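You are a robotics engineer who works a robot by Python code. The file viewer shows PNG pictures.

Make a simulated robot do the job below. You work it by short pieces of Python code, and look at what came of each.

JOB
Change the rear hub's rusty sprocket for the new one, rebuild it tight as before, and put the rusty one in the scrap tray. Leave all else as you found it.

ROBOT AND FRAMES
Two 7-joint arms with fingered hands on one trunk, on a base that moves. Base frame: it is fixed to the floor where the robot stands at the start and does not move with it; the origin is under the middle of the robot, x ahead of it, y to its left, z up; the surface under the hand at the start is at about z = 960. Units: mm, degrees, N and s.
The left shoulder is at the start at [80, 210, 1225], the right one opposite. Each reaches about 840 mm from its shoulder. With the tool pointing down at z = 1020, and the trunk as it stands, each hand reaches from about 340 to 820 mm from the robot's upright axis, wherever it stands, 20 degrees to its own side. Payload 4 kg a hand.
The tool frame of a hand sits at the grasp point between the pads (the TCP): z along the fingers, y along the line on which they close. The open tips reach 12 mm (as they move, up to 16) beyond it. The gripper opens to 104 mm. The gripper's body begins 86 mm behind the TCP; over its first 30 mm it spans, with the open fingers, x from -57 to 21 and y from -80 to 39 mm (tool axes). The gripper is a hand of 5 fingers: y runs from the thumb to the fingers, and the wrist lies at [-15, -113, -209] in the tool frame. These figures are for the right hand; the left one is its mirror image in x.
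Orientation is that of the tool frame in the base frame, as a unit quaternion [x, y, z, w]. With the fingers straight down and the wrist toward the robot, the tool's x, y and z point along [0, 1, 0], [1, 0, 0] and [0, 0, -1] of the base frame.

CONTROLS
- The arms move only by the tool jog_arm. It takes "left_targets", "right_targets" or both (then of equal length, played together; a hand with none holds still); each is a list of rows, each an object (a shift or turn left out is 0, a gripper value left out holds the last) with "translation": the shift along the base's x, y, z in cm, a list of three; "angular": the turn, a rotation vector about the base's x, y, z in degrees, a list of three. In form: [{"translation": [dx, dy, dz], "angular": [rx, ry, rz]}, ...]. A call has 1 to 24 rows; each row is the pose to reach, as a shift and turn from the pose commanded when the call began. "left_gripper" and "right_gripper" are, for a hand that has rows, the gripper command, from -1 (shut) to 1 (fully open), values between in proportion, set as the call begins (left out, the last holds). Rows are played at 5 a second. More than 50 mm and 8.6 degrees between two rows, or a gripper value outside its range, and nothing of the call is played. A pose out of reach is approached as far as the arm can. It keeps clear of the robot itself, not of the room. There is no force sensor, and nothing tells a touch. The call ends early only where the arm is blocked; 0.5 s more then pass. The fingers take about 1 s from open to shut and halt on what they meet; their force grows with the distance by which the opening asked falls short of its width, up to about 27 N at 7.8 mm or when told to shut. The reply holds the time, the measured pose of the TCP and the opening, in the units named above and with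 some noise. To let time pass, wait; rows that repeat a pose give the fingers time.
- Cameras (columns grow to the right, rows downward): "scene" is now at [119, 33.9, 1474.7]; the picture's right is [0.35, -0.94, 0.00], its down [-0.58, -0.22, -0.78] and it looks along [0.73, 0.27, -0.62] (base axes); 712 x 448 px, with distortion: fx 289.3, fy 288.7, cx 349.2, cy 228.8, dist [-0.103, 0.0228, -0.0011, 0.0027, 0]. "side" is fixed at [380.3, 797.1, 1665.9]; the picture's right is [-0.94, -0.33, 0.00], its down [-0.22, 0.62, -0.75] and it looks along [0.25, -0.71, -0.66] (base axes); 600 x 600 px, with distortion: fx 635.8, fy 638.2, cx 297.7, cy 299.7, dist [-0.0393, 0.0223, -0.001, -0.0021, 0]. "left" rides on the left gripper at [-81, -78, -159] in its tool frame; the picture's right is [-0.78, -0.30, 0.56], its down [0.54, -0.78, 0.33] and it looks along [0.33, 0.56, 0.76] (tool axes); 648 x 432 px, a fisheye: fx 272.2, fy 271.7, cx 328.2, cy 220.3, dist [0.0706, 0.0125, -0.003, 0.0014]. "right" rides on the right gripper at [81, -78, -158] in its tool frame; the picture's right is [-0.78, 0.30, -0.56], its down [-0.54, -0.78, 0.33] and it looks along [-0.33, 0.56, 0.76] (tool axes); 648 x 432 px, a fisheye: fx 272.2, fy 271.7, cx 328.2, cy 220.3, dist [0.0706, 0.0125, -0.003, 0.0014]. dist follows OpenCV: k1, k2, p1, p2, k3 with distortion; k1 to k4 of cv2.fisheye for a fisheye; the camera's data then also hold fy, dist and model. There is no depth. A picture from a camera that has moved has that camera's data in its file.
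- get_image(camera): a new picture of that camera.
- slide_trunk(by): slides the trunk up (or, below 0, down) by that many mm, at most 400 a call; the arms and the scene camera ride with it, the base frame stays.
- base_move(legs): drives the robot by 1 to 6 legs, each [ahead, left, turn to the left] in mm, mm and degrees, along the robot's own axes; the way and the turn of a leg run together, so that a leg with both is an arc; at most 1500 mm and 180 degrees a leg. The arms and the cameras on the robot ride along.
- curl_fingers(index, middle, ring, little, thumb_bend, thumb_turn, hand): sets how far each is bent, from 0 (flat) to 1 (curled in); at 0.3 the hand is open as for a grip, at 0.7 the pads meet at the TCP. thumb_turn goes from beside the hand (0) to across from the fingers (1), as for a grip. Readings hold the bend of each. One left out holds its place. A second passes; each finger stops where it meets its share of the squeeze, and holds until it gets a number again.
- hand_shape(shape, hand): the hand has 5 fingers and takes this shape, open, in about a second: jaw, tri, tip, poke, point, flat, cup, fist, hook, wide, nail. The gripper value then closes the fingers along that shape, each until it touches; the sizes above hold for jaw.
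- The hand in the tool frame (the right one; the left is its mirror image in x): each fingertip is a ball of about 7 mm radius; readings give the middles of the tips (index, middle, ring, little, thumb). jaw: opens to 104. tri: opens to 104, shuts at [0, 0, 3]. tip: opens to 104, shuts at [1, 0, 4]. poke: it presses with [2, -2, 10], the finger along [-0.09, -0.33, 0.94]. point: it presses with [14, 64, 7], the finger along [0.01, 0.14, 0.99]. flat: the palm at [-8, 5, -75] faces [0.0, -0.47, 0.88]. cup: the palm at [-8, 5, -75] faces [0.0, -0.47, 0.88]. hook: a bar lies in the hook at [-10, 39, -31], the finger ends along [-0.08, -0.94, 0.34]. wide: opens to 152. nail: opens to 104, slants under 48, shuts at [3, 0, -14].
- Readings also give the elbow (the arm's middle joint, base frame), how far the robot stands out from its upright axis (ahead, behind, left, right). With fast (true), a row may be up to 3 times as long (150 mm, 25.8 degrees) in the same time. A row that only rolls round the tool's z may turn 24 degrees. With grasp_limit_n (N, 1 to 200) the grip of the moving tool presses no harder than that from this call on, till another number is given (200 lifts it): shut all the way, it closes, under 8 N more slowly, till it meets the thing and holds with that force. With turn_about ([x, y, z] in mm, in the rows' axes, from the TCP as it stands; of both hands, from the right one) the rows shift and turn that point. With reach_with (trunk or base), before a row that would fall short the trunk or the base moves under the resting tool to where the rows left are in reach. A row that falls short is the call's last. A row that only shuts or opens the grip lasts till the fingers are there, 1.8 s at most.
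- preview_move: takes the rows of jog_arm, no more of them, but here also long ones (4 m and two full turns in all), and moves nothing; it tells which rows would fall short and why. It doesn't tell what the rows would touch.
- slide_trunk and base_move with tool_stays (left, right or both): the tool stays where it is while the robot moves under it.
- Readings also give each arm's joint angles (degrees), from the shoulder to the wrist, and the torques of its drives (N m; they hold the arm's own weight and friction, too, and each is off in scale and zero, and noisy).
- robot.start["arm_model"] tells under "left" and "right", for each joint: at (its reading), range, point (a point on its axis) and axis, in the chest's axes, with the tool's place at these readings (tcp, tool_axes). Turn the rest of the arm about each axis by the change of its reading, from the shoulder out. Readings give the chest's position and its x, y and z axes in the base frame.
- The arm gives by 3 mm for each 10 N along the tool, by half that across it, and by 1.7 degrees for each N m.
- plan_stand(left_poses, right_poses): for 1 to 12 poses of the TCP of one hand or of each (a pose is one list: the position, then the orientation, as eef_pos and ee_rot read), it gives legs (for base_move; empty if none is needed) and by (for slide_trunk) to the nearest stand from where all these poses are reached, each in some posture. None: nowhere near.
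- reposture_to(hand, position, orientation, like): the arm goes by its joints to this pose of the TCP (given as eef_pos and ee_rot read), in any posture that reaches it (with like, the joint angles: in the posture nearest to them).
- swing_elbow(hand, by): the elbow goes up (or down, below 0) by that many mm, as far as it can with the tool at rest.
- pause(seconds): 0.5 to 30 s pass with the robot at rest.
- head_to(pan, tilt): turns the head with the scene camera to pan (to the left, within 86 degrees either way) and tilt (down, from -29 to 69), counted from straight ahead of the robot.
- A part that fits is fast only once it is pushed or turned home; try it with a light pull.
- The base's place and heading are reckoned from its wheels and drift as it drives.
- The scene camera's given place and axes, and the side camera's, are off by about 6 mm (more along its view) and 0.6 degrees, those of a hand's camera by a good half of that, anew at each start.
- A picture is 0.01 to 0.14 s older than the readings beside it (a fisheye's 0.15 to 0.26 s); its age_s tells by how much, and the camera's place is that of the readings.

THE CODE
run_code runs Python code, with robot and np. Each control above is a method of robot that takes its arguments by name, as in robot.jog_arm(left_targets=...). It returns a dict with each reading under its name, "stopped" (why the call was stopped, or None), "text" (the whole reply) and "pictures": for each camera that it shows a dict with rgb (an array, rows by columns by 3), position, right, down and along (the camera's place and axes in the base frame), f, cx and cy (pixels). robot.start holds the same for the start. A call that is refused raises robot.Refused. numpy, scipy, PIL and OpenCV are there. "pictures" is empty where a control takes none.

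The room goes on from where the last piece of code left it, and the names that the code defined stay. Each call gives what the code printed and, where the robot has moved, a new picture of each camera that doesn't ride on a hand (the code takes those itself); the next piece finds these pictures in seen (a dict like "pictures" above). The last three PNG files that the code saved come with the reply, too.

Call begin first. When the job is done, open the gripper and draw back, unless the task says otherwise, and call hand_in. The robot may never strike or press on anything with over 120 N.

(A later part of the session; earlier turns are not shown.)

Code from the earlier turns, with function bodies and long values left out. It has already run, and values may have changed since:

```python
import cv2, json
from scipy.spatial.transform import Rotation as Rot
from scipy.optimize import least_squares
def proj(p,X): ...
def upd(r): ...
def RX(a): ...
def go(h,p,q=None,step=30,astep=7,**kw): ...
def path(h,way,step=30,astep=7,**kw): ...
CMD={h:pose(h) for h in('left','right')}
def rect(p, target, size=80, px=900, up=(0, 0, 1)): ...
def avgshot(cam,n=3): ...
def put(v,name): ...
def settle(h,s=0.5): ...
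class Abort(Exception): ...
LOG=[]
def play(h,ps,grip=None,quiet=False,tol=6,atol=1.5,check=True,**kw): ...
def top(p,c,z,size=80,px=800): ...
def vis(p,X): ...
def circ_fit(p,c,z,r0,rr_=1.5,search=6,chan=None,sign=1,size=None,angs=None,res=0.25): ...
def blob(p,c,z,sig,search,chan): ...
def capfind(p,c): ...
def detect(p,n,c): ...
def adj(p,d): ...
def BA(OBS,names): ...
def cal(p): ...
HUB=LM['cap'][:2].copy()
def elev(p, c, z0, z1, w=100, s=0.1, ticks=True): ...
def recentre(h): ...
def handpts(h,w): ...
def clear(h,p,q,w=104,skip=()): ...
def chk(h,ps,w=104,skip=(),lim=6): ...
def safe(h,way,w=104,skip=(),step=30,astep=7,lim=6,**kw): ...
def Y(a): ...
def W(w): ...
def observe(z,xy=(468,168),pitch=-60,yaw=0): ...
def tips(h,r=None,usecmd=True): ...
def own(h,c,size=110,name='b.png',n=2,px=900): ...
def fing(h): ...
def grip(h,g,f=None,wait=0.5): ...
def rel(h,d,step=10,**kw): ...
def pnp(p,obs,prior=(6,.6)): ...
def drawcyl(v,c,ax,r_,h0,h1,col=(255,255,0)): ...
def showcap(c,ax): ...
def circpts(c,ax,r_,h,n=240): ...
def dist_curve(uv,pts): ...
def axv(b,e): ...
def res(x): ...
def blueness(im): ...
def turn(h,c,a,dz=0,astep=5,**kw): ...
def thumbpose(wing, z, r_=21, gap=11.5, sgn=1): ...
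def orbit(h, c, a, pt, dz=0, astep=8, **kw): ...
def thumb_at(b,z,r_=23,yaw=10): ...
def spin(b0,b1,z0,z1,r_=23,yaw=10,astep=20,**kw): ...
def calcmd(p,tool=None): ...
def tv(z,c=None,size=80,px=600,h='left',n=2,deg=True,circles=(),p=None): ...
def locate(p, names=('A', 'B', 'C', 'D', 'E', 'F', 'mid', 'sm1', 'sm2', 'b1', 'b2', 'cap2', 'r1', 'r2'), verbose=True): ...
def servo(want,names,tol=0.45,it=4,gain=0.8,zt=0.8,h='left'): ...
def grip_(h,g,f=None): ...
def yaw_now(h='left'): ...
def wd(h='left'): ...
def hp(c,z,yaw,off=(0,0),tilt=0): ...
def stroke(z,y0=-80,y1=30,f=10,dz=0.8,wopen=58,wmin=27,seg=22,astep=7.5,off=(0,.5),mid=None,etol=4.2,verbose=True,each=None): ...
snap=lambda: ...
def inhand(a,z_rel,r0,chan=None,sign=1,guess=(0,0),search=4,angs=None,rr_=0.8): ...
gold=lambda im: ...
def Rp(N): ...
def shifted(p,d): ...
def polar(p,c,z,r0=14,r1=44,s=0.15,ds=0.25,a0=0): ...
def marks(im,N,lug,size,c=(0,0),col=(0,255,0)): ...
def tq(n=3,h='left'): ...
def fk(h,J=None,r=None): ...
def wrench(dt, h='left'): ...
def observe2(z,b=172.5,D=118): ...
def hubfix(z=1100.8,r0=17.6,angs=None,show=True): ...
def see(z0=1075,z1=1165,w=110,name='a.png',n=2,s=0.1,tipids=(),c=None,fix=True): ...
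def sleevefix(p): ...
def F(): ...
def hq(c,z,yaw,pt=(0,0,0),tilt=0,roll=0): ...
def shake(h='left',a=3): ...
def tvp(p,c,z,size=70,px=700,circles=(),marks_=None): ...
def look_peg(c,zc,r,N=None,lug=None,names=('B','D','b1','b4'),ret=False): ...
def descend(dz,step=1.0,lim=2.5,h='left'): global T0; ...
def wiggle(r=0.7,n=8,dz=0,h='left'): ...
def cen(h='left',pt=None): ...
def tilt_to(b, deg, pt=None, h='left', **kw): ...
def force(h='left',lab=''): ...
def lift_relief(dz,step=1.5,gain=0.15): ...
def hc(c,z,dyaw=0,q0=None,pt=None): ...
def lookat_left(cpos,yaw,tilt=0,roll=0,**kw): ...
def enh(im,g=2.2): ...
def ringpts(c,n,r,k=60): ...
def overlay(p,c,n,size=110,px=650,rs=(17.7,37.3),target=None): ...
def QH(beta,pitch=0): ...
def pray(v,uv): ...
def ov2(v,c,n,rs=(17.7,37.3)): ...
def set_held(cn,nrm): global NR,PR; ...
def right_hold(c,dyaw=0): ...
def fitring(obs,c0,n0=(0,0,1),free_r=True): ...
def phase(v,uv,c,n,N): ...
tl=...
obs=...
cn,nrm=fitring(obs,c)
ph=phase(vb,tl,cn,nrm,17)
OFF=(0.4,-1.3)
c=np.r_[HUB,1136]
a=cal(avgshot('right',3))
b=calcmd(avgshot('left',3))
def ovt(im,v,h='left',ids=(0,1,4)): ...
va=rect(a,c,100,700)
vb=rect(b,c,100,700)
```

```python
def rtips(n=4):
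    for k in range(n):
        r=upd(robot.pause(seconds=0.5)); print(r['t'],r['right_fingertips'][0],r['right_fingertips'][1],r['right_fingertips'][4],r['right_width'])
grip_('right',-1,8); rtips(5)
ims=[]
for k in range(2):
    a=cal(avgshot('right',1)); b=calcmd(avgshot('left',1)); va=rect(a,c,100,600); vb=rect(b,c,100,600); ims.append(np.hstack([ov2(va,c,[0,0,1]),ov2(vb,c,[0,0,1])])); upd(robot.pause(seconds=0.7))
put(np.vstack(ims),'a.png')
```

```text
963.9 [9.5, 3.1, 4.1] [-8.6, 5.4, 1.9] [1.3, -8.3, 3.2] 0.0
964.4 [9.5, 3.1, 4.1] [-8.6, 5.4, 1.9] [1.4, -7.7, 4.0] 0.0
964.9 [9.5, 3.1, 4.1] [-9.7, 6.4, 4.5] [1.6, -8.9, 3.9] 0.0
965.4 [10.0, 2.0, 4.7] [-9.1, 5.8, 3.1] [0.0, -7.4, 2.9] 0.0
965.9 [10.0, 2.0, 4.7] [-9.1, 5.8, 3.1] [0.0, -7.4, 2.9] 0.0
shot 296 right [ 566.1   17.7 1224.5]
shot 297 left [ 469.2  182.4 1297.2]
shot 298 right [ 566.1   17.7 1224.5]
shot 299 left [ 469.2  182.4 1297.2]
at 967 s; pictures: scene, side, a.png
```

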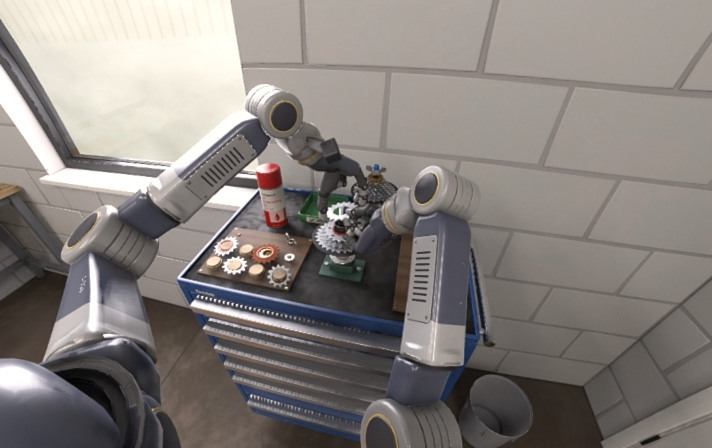

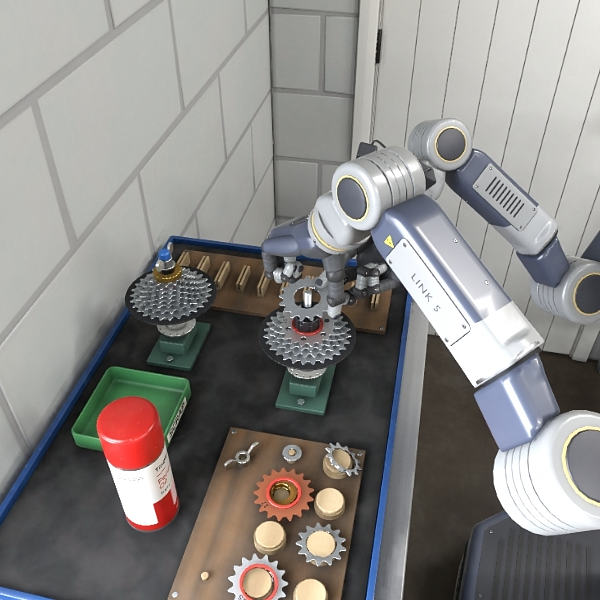

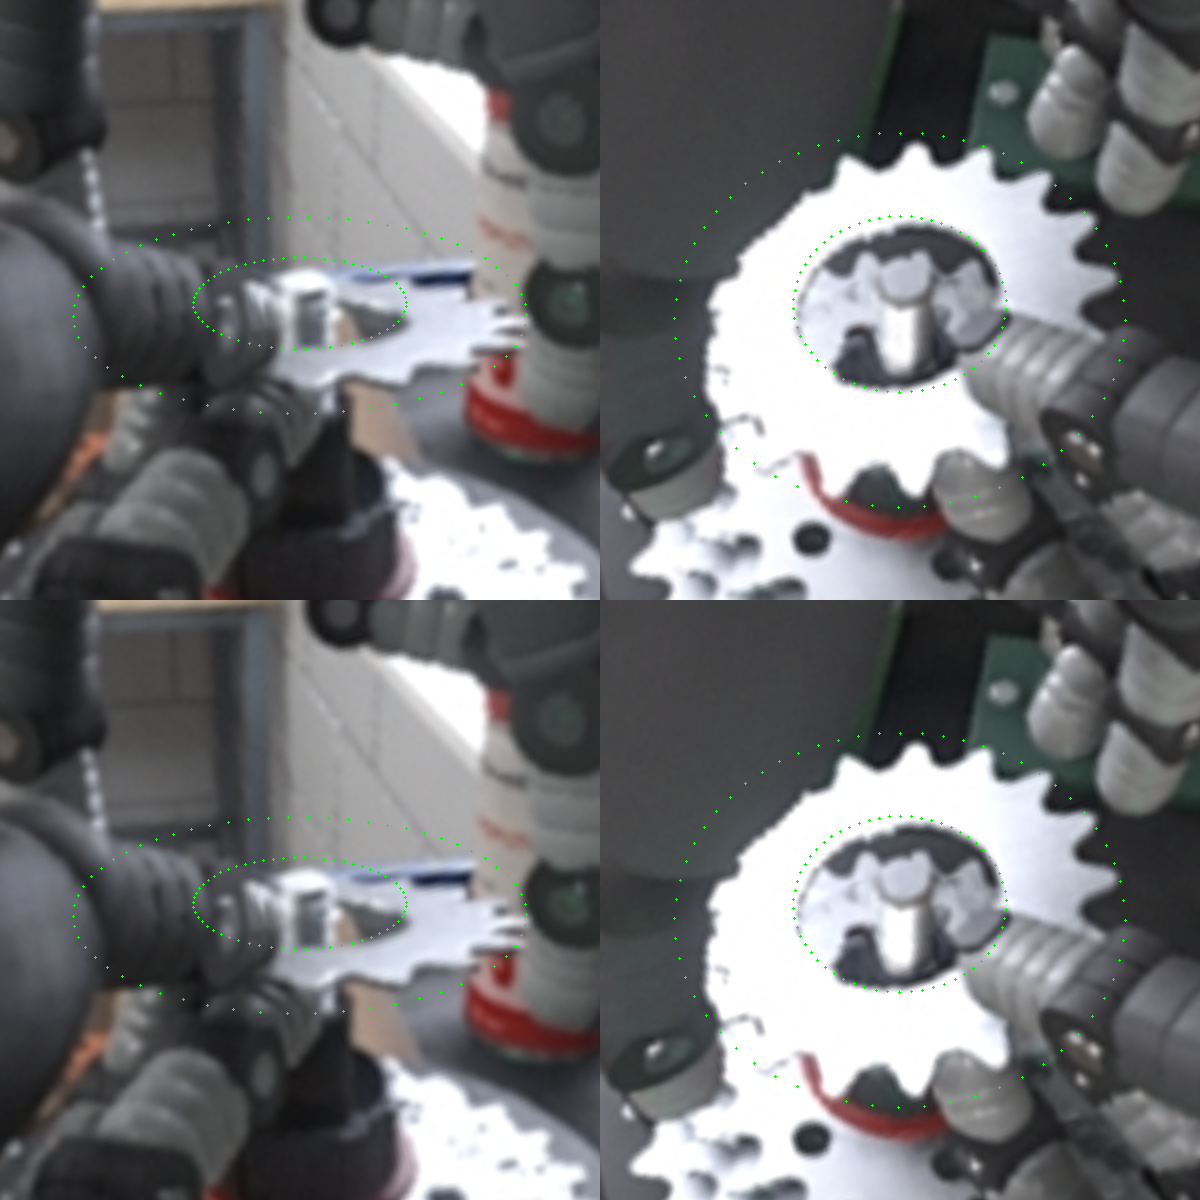

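```python
tl=[(245,157),(316,143),(386,150),(447,174),(497,217),(516,277),(500,335),(322,495),(240,493),(160,475)]
obs=[(va,[(527,336),(475,365),(410,382),(325,385),(490,297),(465,285)],37.3),(va,[(408,320),(330,348)],17.6),
     (vb,tl,37.3),(vb,[(197,305),(310,224),(402,300),(290,391)],17.6)]
cn,nrm=fitring(obs,c,free_r=False); print(cn,nrm,np.degrees(np.arccos(nrm[2])))
ph=phase(vb,tl,cn,nrm,17); print('gaps',[(ph+360/17*(k+.5))%360 for k in range(5,9)])
im0=np.hstack([ov2(va,cn,nrm),ov2(vb,cn,nrm)])
set_held(cn,nrm); pr,qr=right_hold(np.r_[HUB,1136]); print(pr-CMD['right'][0], qr.apply([0,0,1]))
put(im0,'a.png')
```

```text
rms 0.6054066850278502 dr 1.2224097977755834e-07
[ 579.92  215.82 1131.55] [-0.01  0.2   0.98] 11.766593786209688
bearings [  33.3   12.5   -8.4  -28.9  -50.2  -71.3  -90.3 -155.4 -175.2  163.7]
gaps [np.float64(109.08165751241029), np.float64(130.2581281006456), np.float64(151.43459868888087), np.float64(172.61106927711617)]
PR [-0.05 -1.49 31.28] NR [-0.2  -0.98  0.05]
[-1.97 -1.28 -0.93] [0.49 0.87 0.05]
at 967 s; pictures: a.png
```

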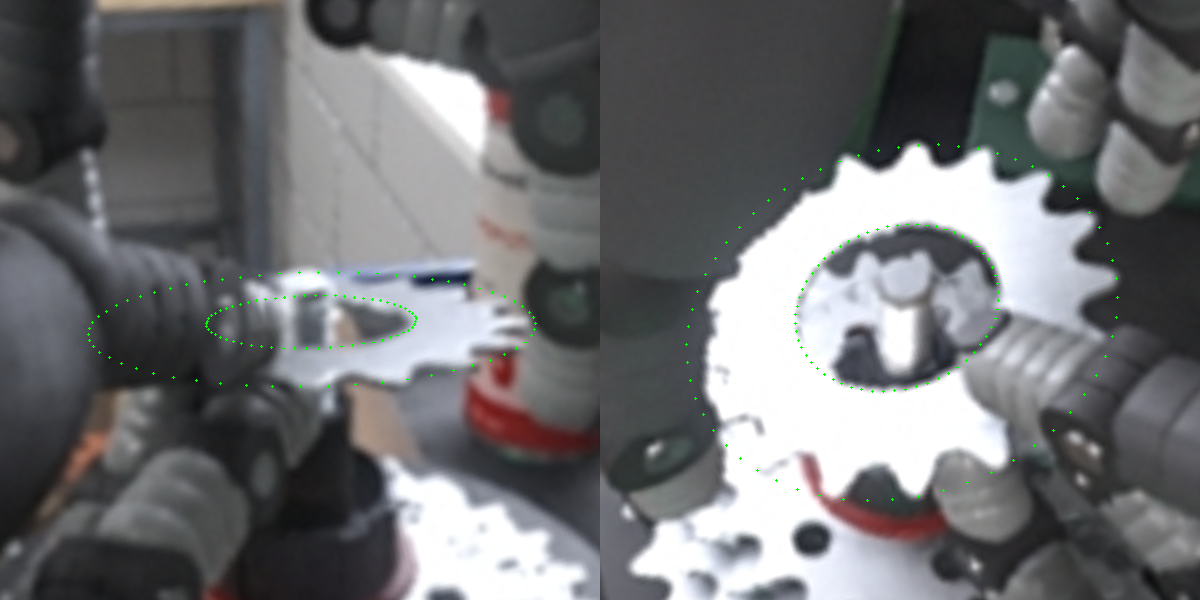

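```python
go('right',pr,qr,step=2,astep=1.5); rtips(3)
a=cal(avgshot('right',2)); b=calcmd(avgshot('left',2)); va=rect(a,c,100,700); vb=rect(b,c,100,700)
put(np.hstack([ovt(ov2(va,c,[0,0,1]),va),ovt(ov2(vb,c,[0,0,1]),vb)]),'a.png')
```

```text
right t 969.4 pos [ 562.5  188.  1133.6] err [0.15 0.52 0.72] aerr [-0.21  0.26  0.1 ] w 0.0 J [-52.1, 59.4, 38.5, 80.5, 8.5, -92.2, 145.9] stopped None
969.9 [7.6, 1.6, 4.2] [-9.1, 5.8, 3.1] [-1.1, -9.4, 3.6] 0.0
970.4 [7.6, 1.6, 4.2] [-9.5, 6.9, 2.7] [-1.5, -8.1, 3.2] 0.0
970.9 [7.6, 1.6, 4.2] [-9.5, 6.9, 2.7] [-1.5, -8.1, 3.2] 0.0
shot 300 right [ 564.3    1.2 1185.7]
shot 301 left [ 469.2  182.4 1297.2]
at 971 s; pictures: scene, side, a.png
```

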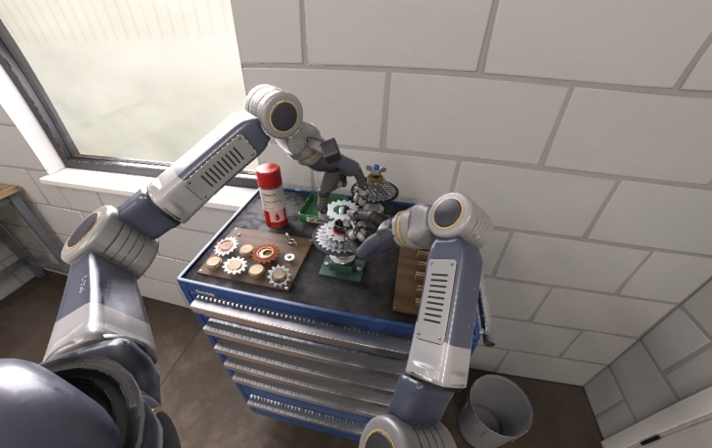

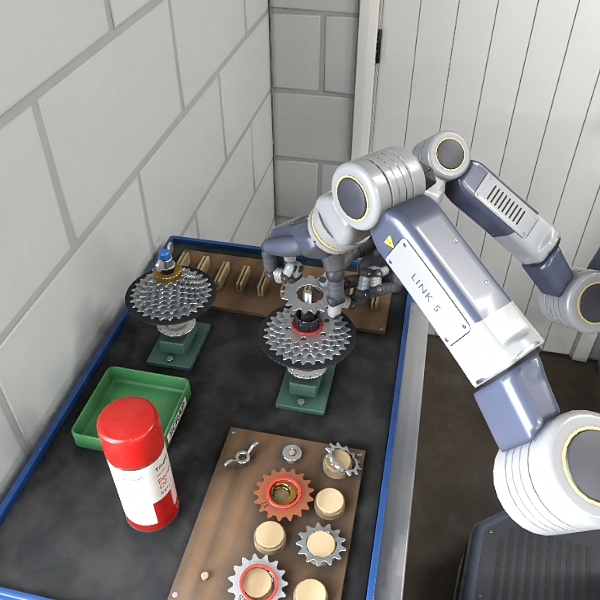

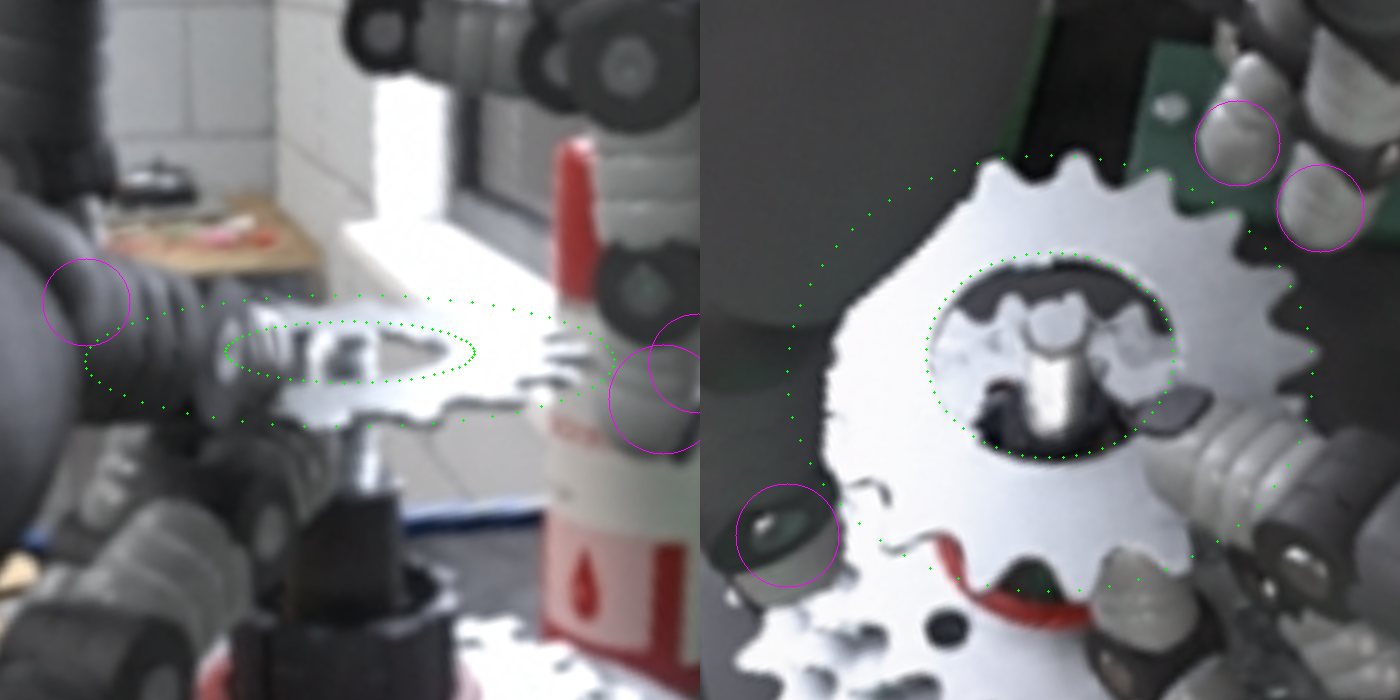

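```python
go('left',*hp(HUB+[0,-0.3],1140.5,-28.6,OFF),quiet=True)
grip('left',-1,11,wait=1.0); fing('right')
a=cal(avgshot('right',2)); b=calcmd(avgshot('left',2)); va=rect(a,c,100,700); vb=rect(b,c,100,700)
put(np.hstack([ovt(ov2(va,c,[0,0,1]),va),ovt(ov2(vb,c,[0,0,1]),vb)]),'a.png')
```

```text
w 44.6 tips [[-8.6, 32.6, 3.7], [9.2, 25.3, 1.6], [25.0, -4.6, -65.7], [36.5, -6.2, -70.6], [1.9, -30.7, 2.2]] bend [0.5, 0.57, 1.0, 1.0, 0.53, 1.0] tq [-0.75, 19.96, 8.5, 1.51, 0.35, 1.69, 0.2]
w 0.0 tips [[8.8, 2.3, 4.2], [-8.4, 10.2, 5.8], [-26.4, -3.9, -65.7], [-36.2, -4.4, -69.8], [-2.0, -6.3, 3.1]] bend [0.71, 0.67, 1.0, 1.0, 0.7, 1.0] tq [-1.77, 11.84, -2.66, 3.33, 1.43, 0.35, 0.05]
shot 302 right [ 565.1    0.8 1187.7]
shot 303 left [ 468.8  181.1 1298.1]
at 974 s; pictures: scene, side, a.png
```

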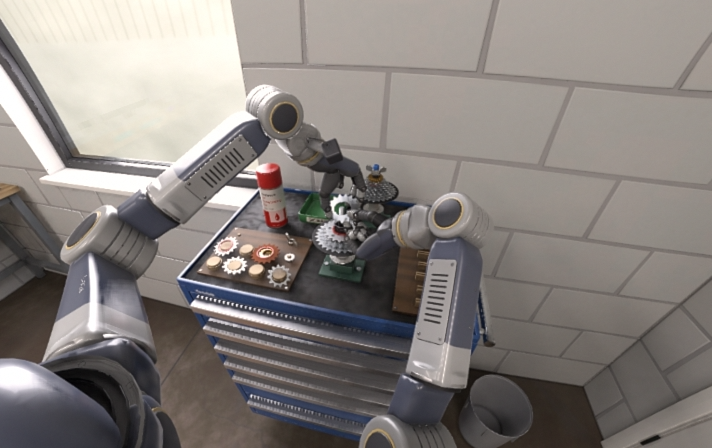

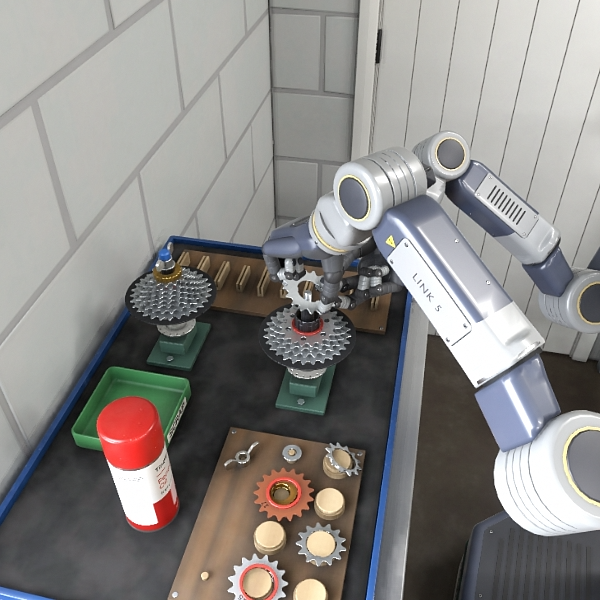

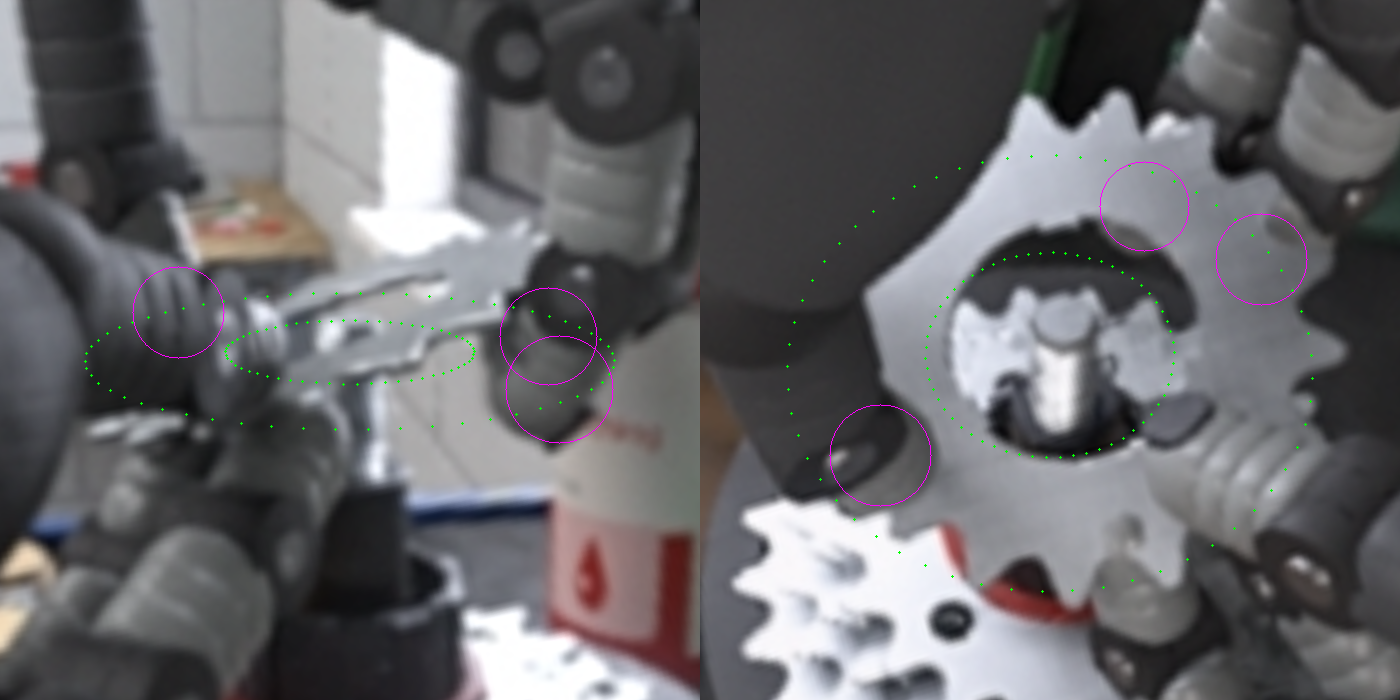

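```python
grip('left',W(60),4); grip('left',W(78),4); rel('left',[0,0,3.5],quiet=True); rtips(3)
a=cal(avgshot('right',2)); b=calcmd(avgshot('left',2)); va=rect(a,c,100,700); vb=rect(b,c,100,700)
put(np.hstack([ovt(ov2(va,c,[0,0,1]),va),ovt(ov2(vb,c,[0,0,1]),vb)]),'a.png')
```

```text
w 59.2 tips [[-9.2, 34.4, 4.1], [9.4, 36.7, 4.1], [25.0, -7.0, -56.8], [36.0, -7.9, -62.5], [-0.2, -37.2, 2.4]] bend [0.48, 0.48, 0.96, 0.97, 0.46, 1.0] tq [0.19, 18.73, 6.75, 1.48, 0.08, 0.92, -0.04]
w 75.9 tips [[-9.4, 46.7, 3.4], [9.2, 46.9, 4.2], [26.0, -7.1, -54.1], [36.1, -7.5, -61.4], [-0.7, -47.2, 2.9]] bend [0.4, 0.4, 0.95, 0.96, 0.42, 0.99] tq [0.22, 19.35, 7.4, 1.34, 0.0, 1.06, 0.0]
979.2 [8.7, 3.3, 4.8] [-9.2, 6.3, 2.8] [0.2, -8.1, 2.8] 0.0
979.7 [8.7, 3.3, 4.8] [-7.6, 5.9, 2.8] [0.3, -7.0, 2.9] 0.0
980.2 [8.7, 3.3, 4.8] [-7.6, 5.9, 2.8] [0.3, -7.0, 2.9] 0.0
shot 304 right [ 564.5    0.3 1187.3]
shot 305 left [ 470.1  179.9 1301.8]
at 980 s; pictures: scene, side, a.png
```

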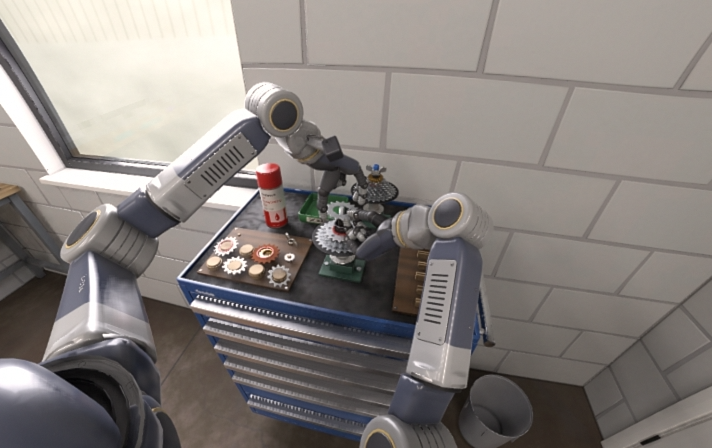

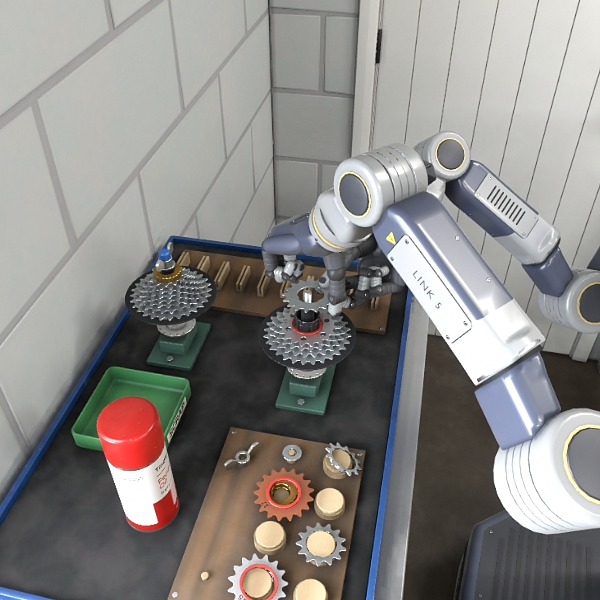

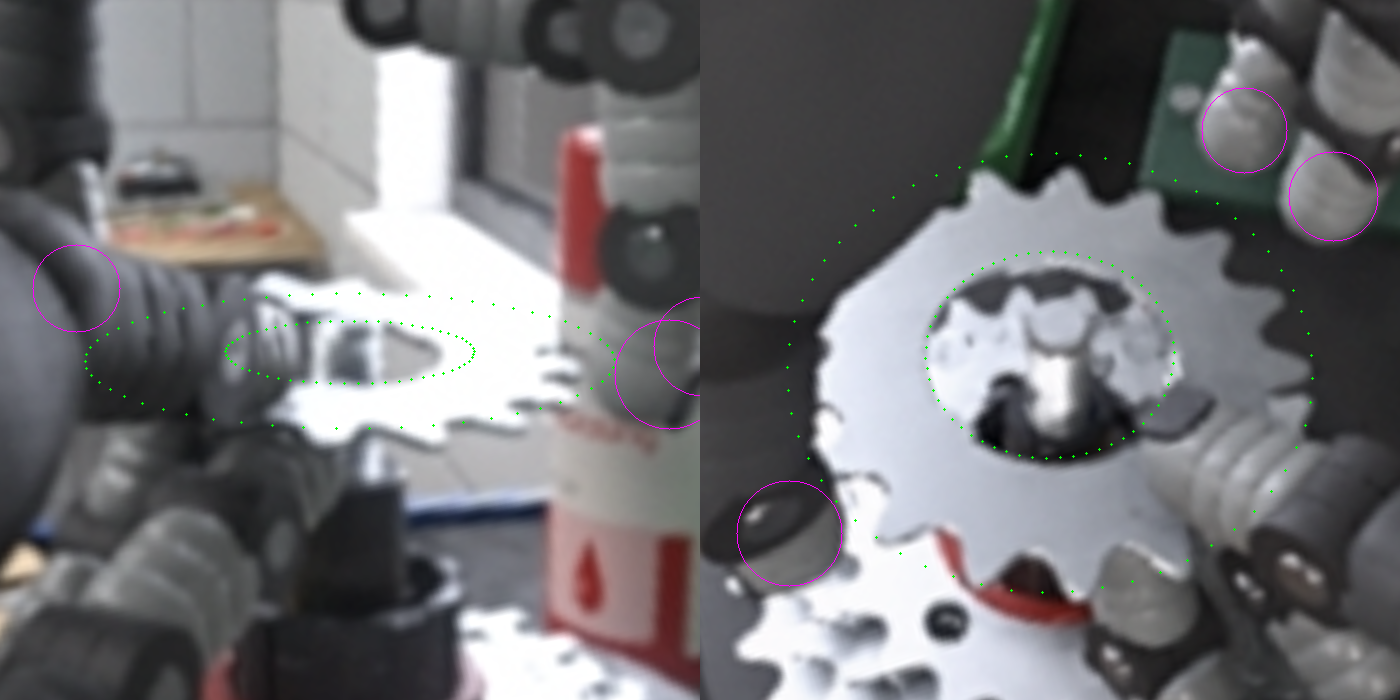

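```python
tl=[(276,170),(368,165),(452,192),(527,232),(585,295),(610,370),(378,598),(280,592),(182,535),(127,465),(480,578)]
obs=[(va,[(592,390),(522,422),(440,440),(335,443),(262,275),(315,280),(375,287)],37.3),(va,[(445,355),(385,376)],17.6),
     (vb,tl,37.3),(vb,[(228,345),(350,266),(478,360),(350,462)],17.6)]
cn,nrm=fitring(obs,c,free_r=False); print(cn,nrm,np.degrees(np.arccos(nrm[2])))
cn2,nrm2=fitring(obs[2:],cn,nrm,free_r=False); print(cn2,nrm2,np.degrees(np.arccos(nrm2[2])))
ph=phase(vb,tl,cn,nrm,17); print('gaps',[(ph+360/17*(k+.5))%360 for k in range(5,9)])
put(np.hstack([ov2(va,cn,nrm),ov2(vb,cn,nrm)]),'a.png')
```

```text
rms 0.7323982397881168 dr -0.00010445110182643287
[ 575.81  213.28 1137.12] [ 0.07 -0.05  1.  ] 4.9584597083591255
rms 0.42821370347554616 dr -5.533038938475144e-06
[ 576.89  213.1  1136.01] [ 0.07 -0.09  0.99] 6.736843000218462
bearings [  37.7   15.7   -5.7  -27.   -49.1  -70.6 -155.5 -174.4  162.5  141.7 -134.8]
gaps [np.float64(110.19536584193696), np.float64(131.37183643017227), np.float64(152.54830701840754), np.float64(173.72477760664285)]
at 980 s; pictures: a.png
```

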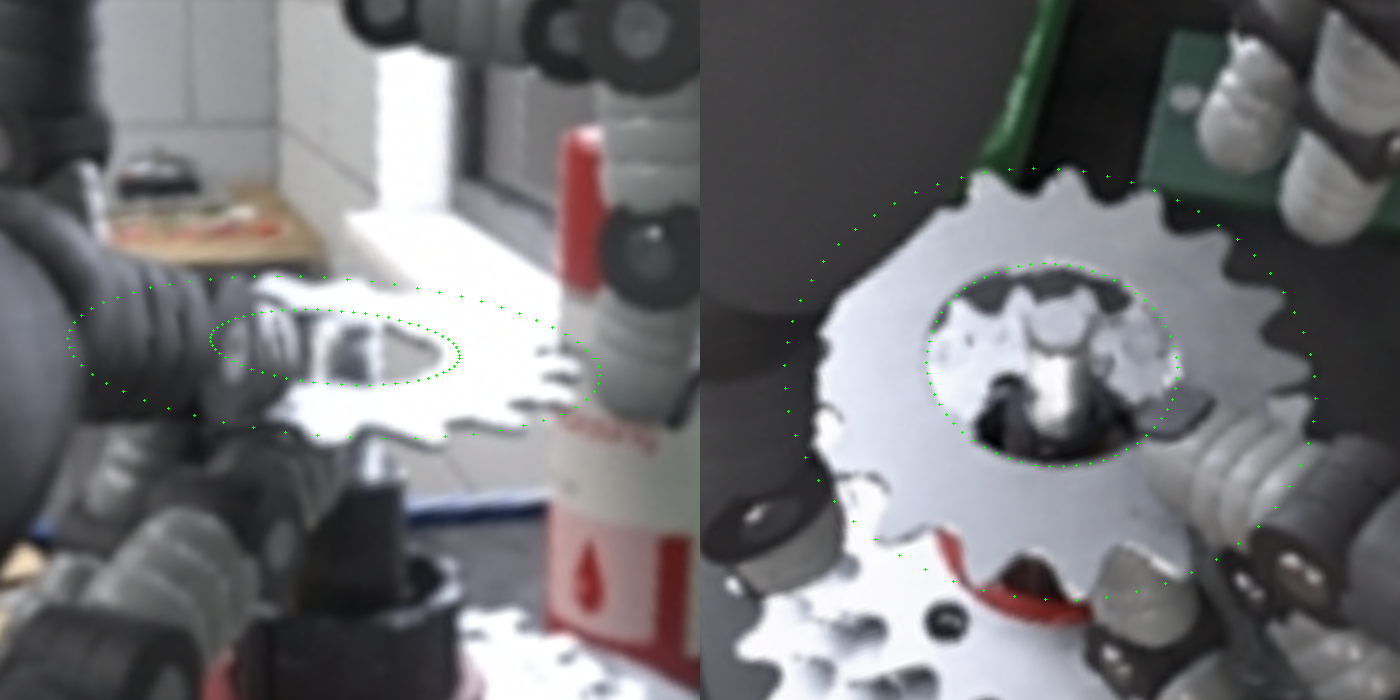

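```python
def match(cmid,n,yaw,pt,tilt=0):
    n=np.array(n,float)/np.linalg.norm(n); ax=np.cross([0,0,1],n); s=np.linalg.norm(ax); R=Rot.from_rotvec(ax/s*np.arcsin(s)) if s>1e-9 else Rot.identity()
    q=R*Y(yaw)*RX(tilt); return np.array(cmid,float)-q.apply(pt),q
cn=np.array([576.4,213.2,1135.5]); nrm=np.array([.07,-.07,1])
go('left',*match(cn,nrm,-27.5,(0.8,-1.6,8.0)),step=2,astep=2); upd(robot.pause(seconds=0.5))
grip('left',-1,5,wait=1.0); fing('right')
def both(size=100):
    a=cal(avgshot('right',2)); b=calcmd(avgshot('left',2)); va=rect(a,c,size,700); vb=rect(b,c,size,700); return va,vb
va,vb=both(); put(np.hstack([ovt(va['rgb'].copy(),va),ovt(vb['rgb'].copy(),vb)]),'a.png')
```

```text
left t 981.2 pos [ 577.1  212.  1142.2] err [-0.9   0.8  -1.09] aerr [-0.12  0.22  0.25] w 75.9 J [43.6, 94.3, -64.4, 77.3, 83.5, -84.7, 5.7] stopped None
w 53.6 tips [[-9.5, 33.1, 3.3], [8.8, 33.0, 4.7], [24.7, -5.4, -62.8], [36.0, -6.3, -69.4], [1.6, -35.6, 3.3]] bend [0.5, 0.5, 1.0, 1.0, 0.49, 1.0] tq [-0.36, 18.64, 6.47, 1.61, 0.38, 0.63, 0.04]
w 0.0 tips [[8.7, 3.3, 4.8], [-7.6, 5.9, 2.8], [-26.4, -3.9, -65.7], [-36.2, -4.4, -69.8], [0.3, -7.0, 2.9]] bend [0.68, 0.7, 1.0, 1.0, 0.7, 1.0] tq [-0.22, 14.88, -2.86, 4.85, 1.42, 1.14, -0.01]
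shot 306 right [ 564.5    0.1 1187.3]
shot 307 left [ 483.4  165.4 1305.3]
at 985 s; pictures: scene, side, a.png
```

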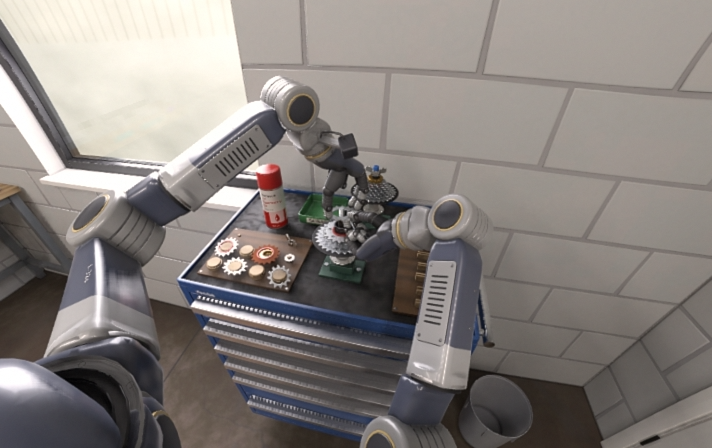

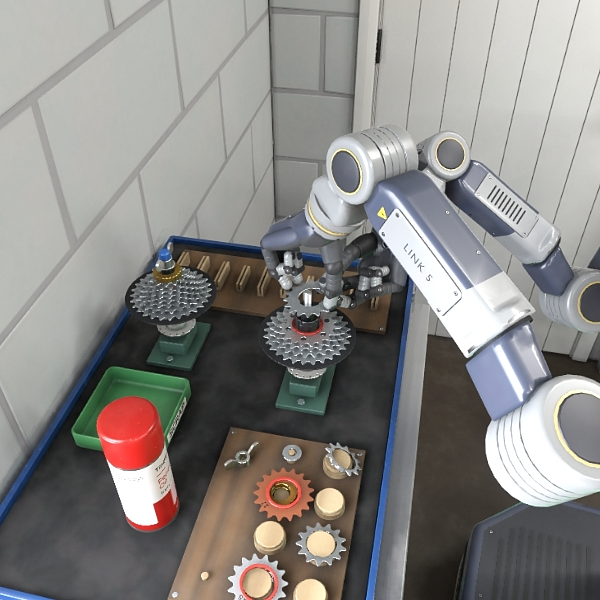

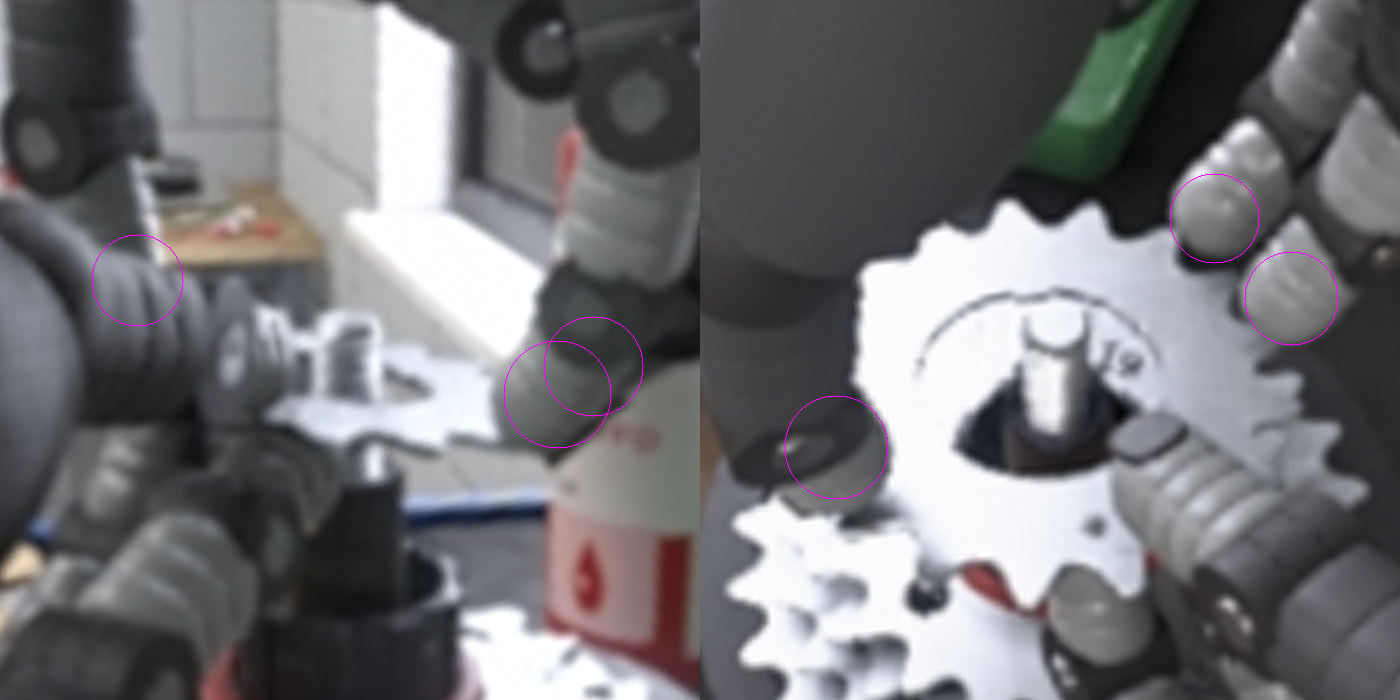

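```python
tl=[(305,200),(392,203),(225,232),(162,268),(600,378),(430,592),(332,608),(230,572)]
obs=[(va,[(440,452),(335,443),(270,412),(425,347)],37.3),(va,[(427,392),(380,403)],17.6),
     (vb,tl,37.3),(vb,[(216,370),(320,291),(460,360),(330,476)],17.6)]
def report(obs,tl,vb,c0):
    cn,nrm=fitring(obs,c0,free_r=False); print(cn,nrm,np.degrees(np.arccos(nrm[2])))
    ph=phase(vb,tl,cn,nrm,17); print('gaps',[round((ph+360/17*(k+.5))%360,1) for k in range(5,9)])
    p,q=CMD['left']; print('in left: centre',q.inv().apply(cn-nrm*1.05-p),'normal',q.inv().apply(nrm),'tips above mid-plane',[round((tips('left')[k]-cn)@nrm+1.05,1) for k in (0,1,4)])
    return cn,nrm
cn,nrm=report(obs,tl,vb,c); cn2,nrm2=report(obs[2:],tl,vb,cn)
put(np.hstack([ov2(va,cn,nrm),ov2(vb,cn,nrm)]),'a.png')
```

```text
rms 0.8881338501594939 dr -4.74257787983277e-05
[ 574.91  214.07 1132.88] [0.14 0.08 0.99] 8.921089734028953
bearings [  38.4   16.8   61.    80.9  -60.9 -132.9 -152.4 -174.6]
gaps [np.float64(112.7), np.float64(133.8), np.float64(155.0), np.float64(176.2)]
in left: centre [ 0.64 -3.06 11.81] normal [ 0.16 -0.01 -0.99] tips above mid-plane [np.float64(6.5), np.float64(8.0), np.float64(8.8)]
rms 0.6896846231654112 dr -2.199945421794606e-05
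[ 575.59  214.63 1131.37] [0.1  0.12 0.99] 8.94593091466134
bearings [  38.2   16.3   60.3   79.5  -63.1 -132.7 -152.2 -175. ]
gaps [np.float64(112.3), np.float64(133.5), np.float64(154.6), np.float64(175.8)]
in left: centre [ 1.38 -2.51 13.29] normal [ 0.18 -0.06 -0.98] tips above mid-plane [np.float64(5.5), np.float64(7.5), np.float64(12.0)]
at 985 s; pictures: a.png
```

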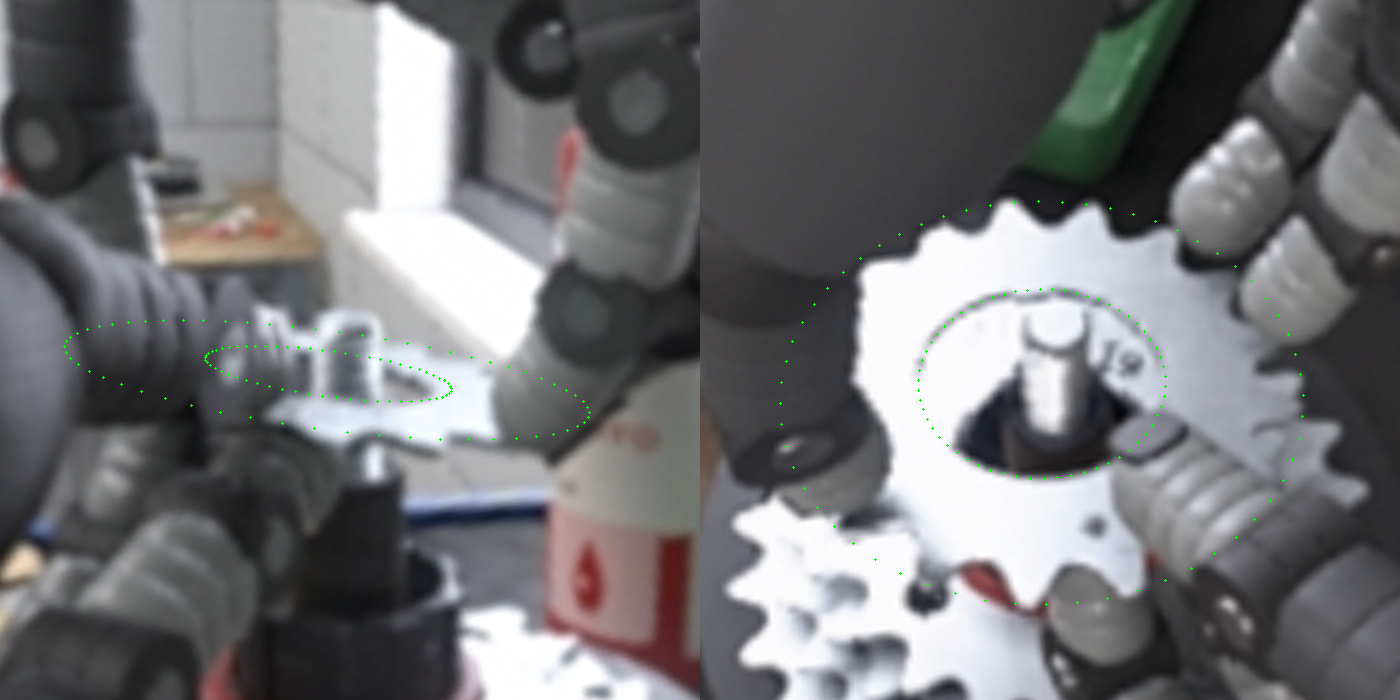

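```python
p,q=CMD['right']; ax=np.cross(nrm,-CMD['left'][1].apply([0,0,1])); R=Rot.from_rotvec(ax*1.3); print(np.degrees(R.magnitude()))
go('right',p+[0,0,1.0],R*q,astep=2,quiet=True); upd(robot.pause(seconds=0.5)); fing('left')
grip('left',-1,11,wait=1.0); fing('right')
va,vb=both(); put(np.hstack([ovt(va['rgb'].copy(),va),ovt(vb['rgb'].copy(),vb)]),'a.png')
```

```text
11.856228438095782
w 51.2 tips [[-8.9, 32.0, 3.3], [9.0, 30.1, 2.9], [25.5, -5.1, -63.7], [36.0, -6.3, -69.4], [1.3, -34.0, 2.7]] bend [0.5, 0.53, 1.0, 1.0, 0.5, 1.0] tq [-0.01, 17.5, 4.97, 1.56, 0.16, 0.39, 0.01]
w 48.8 tips [[-8.4, 33.5, 4.6], [8.5, 25.5, 2.4], [24.4, -4.4, -65.2], [37.2, -6.5, -70.3], [2.4, -33.8, 3.0]] bend [0.5, 0.56, 1.0, 1.0, 0.52, 1.0] tq [-0.28, 17.27, 5.26, 1.11, 0.03, 0.82, 0.05]
w 0.0 tips [[9.0, 4.8, 5.3], [-8.7, 6.8, 4.3], [-26.4, -3.9, -65.7], [-36.2, -4.4, -69.8], [0.3, -7.1, 3.3]] bend [0.67, 0.7, 1.0, 1.0, 0.7, 1.0] tq [-1.16, 15.66, -3.89, 6.3, 2.54, 1.2, -0.18]
shot 308 right [ 557.2   -6.2 1151.2]
shot 309 left [ 482.8  164.  1305.9]
at 989 s; pictures: scene, side, a.png
```

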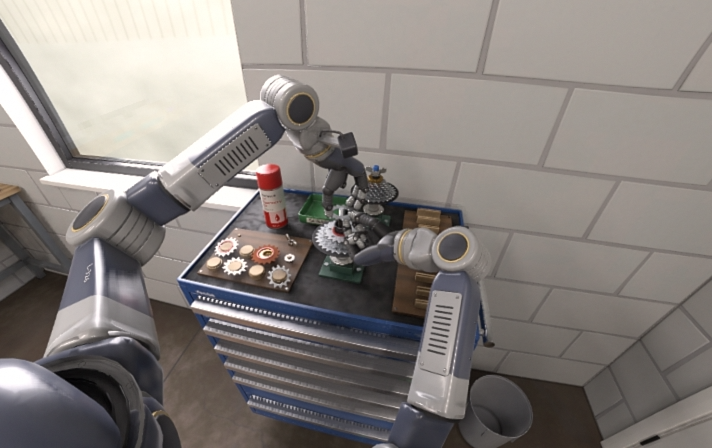

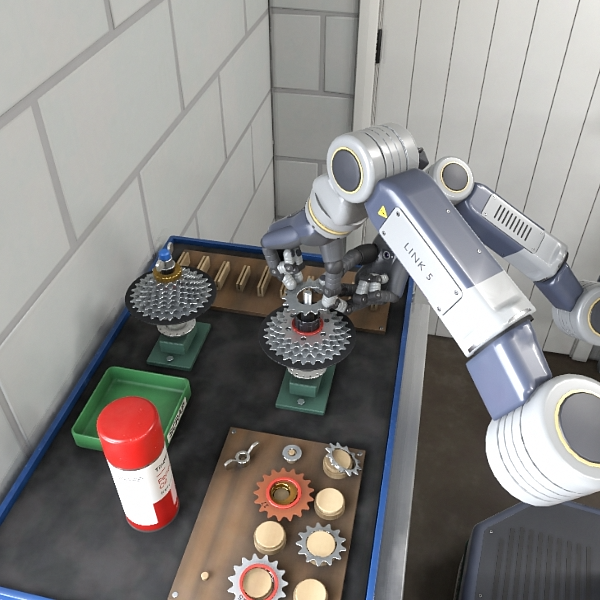

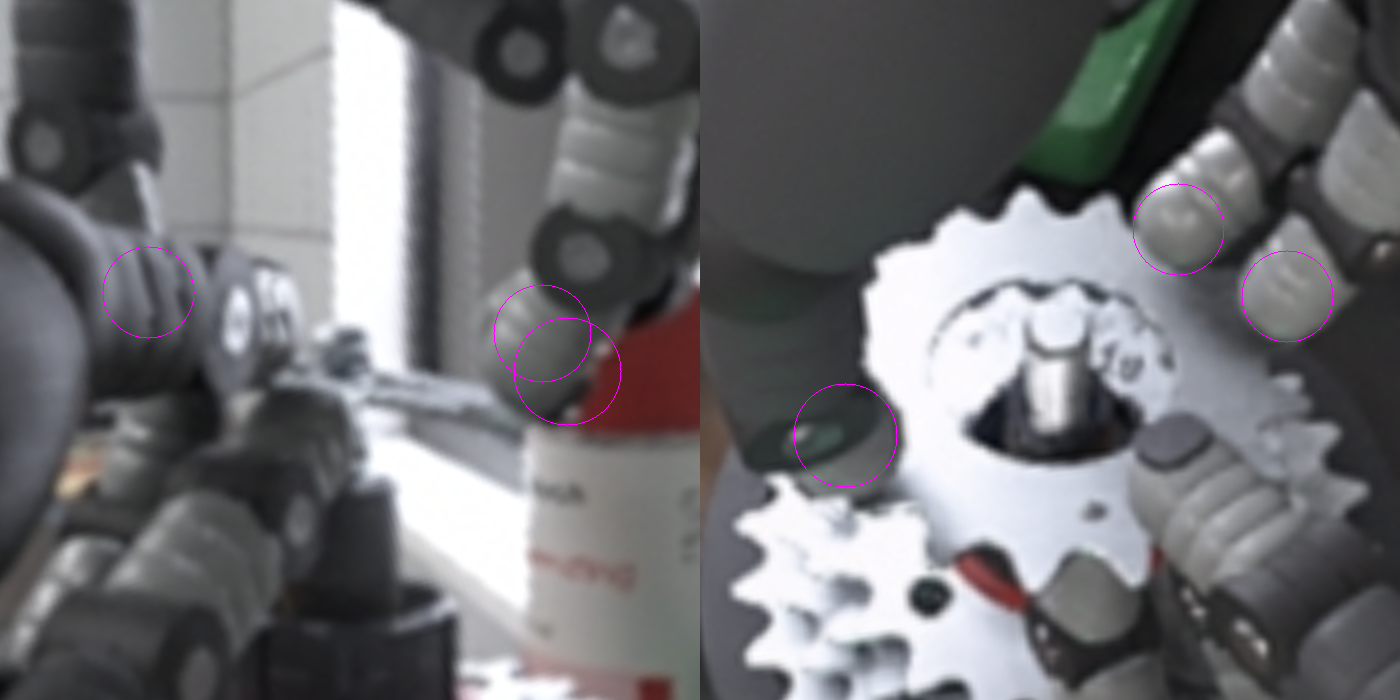

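```python
grip('left',W(62),4); grip('left',W(78),4); rtips(2)
va,vb=both(); put(np.hstack([ovt(va['rgb'].copy(),va),ovt(vb['rgb'].copy(),vb)]),'a.png')
```

```text
w 59.9 tips [[-8.8, 36.1, 3.2], [9.2, 35.2, 3.0], [25.0, -7.1, -58.4], [37.0, -8.1, -63.9], [-0.6, -38.1, 2.8]] bend [0.47, 0.48, 0.96, 0.98, 0.47, 0.99] tq [0.1, 19.44, 6.76, 0.73, -0.15, 0.81, 0.0]
w 77.1 tips [[-8.9, 46.1, 3.8], [8.9, 46.2, 3.4], [25.1, -7.0, -54.5], [35.9, -7.9, -62.3], [-0.2, -46.7, 3.3]] bend [0.4, 0.4, 0.95, 0.96, 0.4, 0.99] tq [0.19, 19.74, 7.25, 0.88, -0.08, 0.94, 0.0]
993.0 [8.1, 4.0, 5.3] [-9.2, 6.3, 4.8] [0.8, -7.3, 2.1] 0.0
993.5 [8.7, 3.7, 4.2] [-9.2, 6.3, 4.8] [-1.3, -6.7, 2.7] 0.0
shot 310 right [ 559.1   -6.3 1152.1]
shot 311 left [ 482.   165.3 1305.6]
at 994 s; pictures: scene, side, a.png
```

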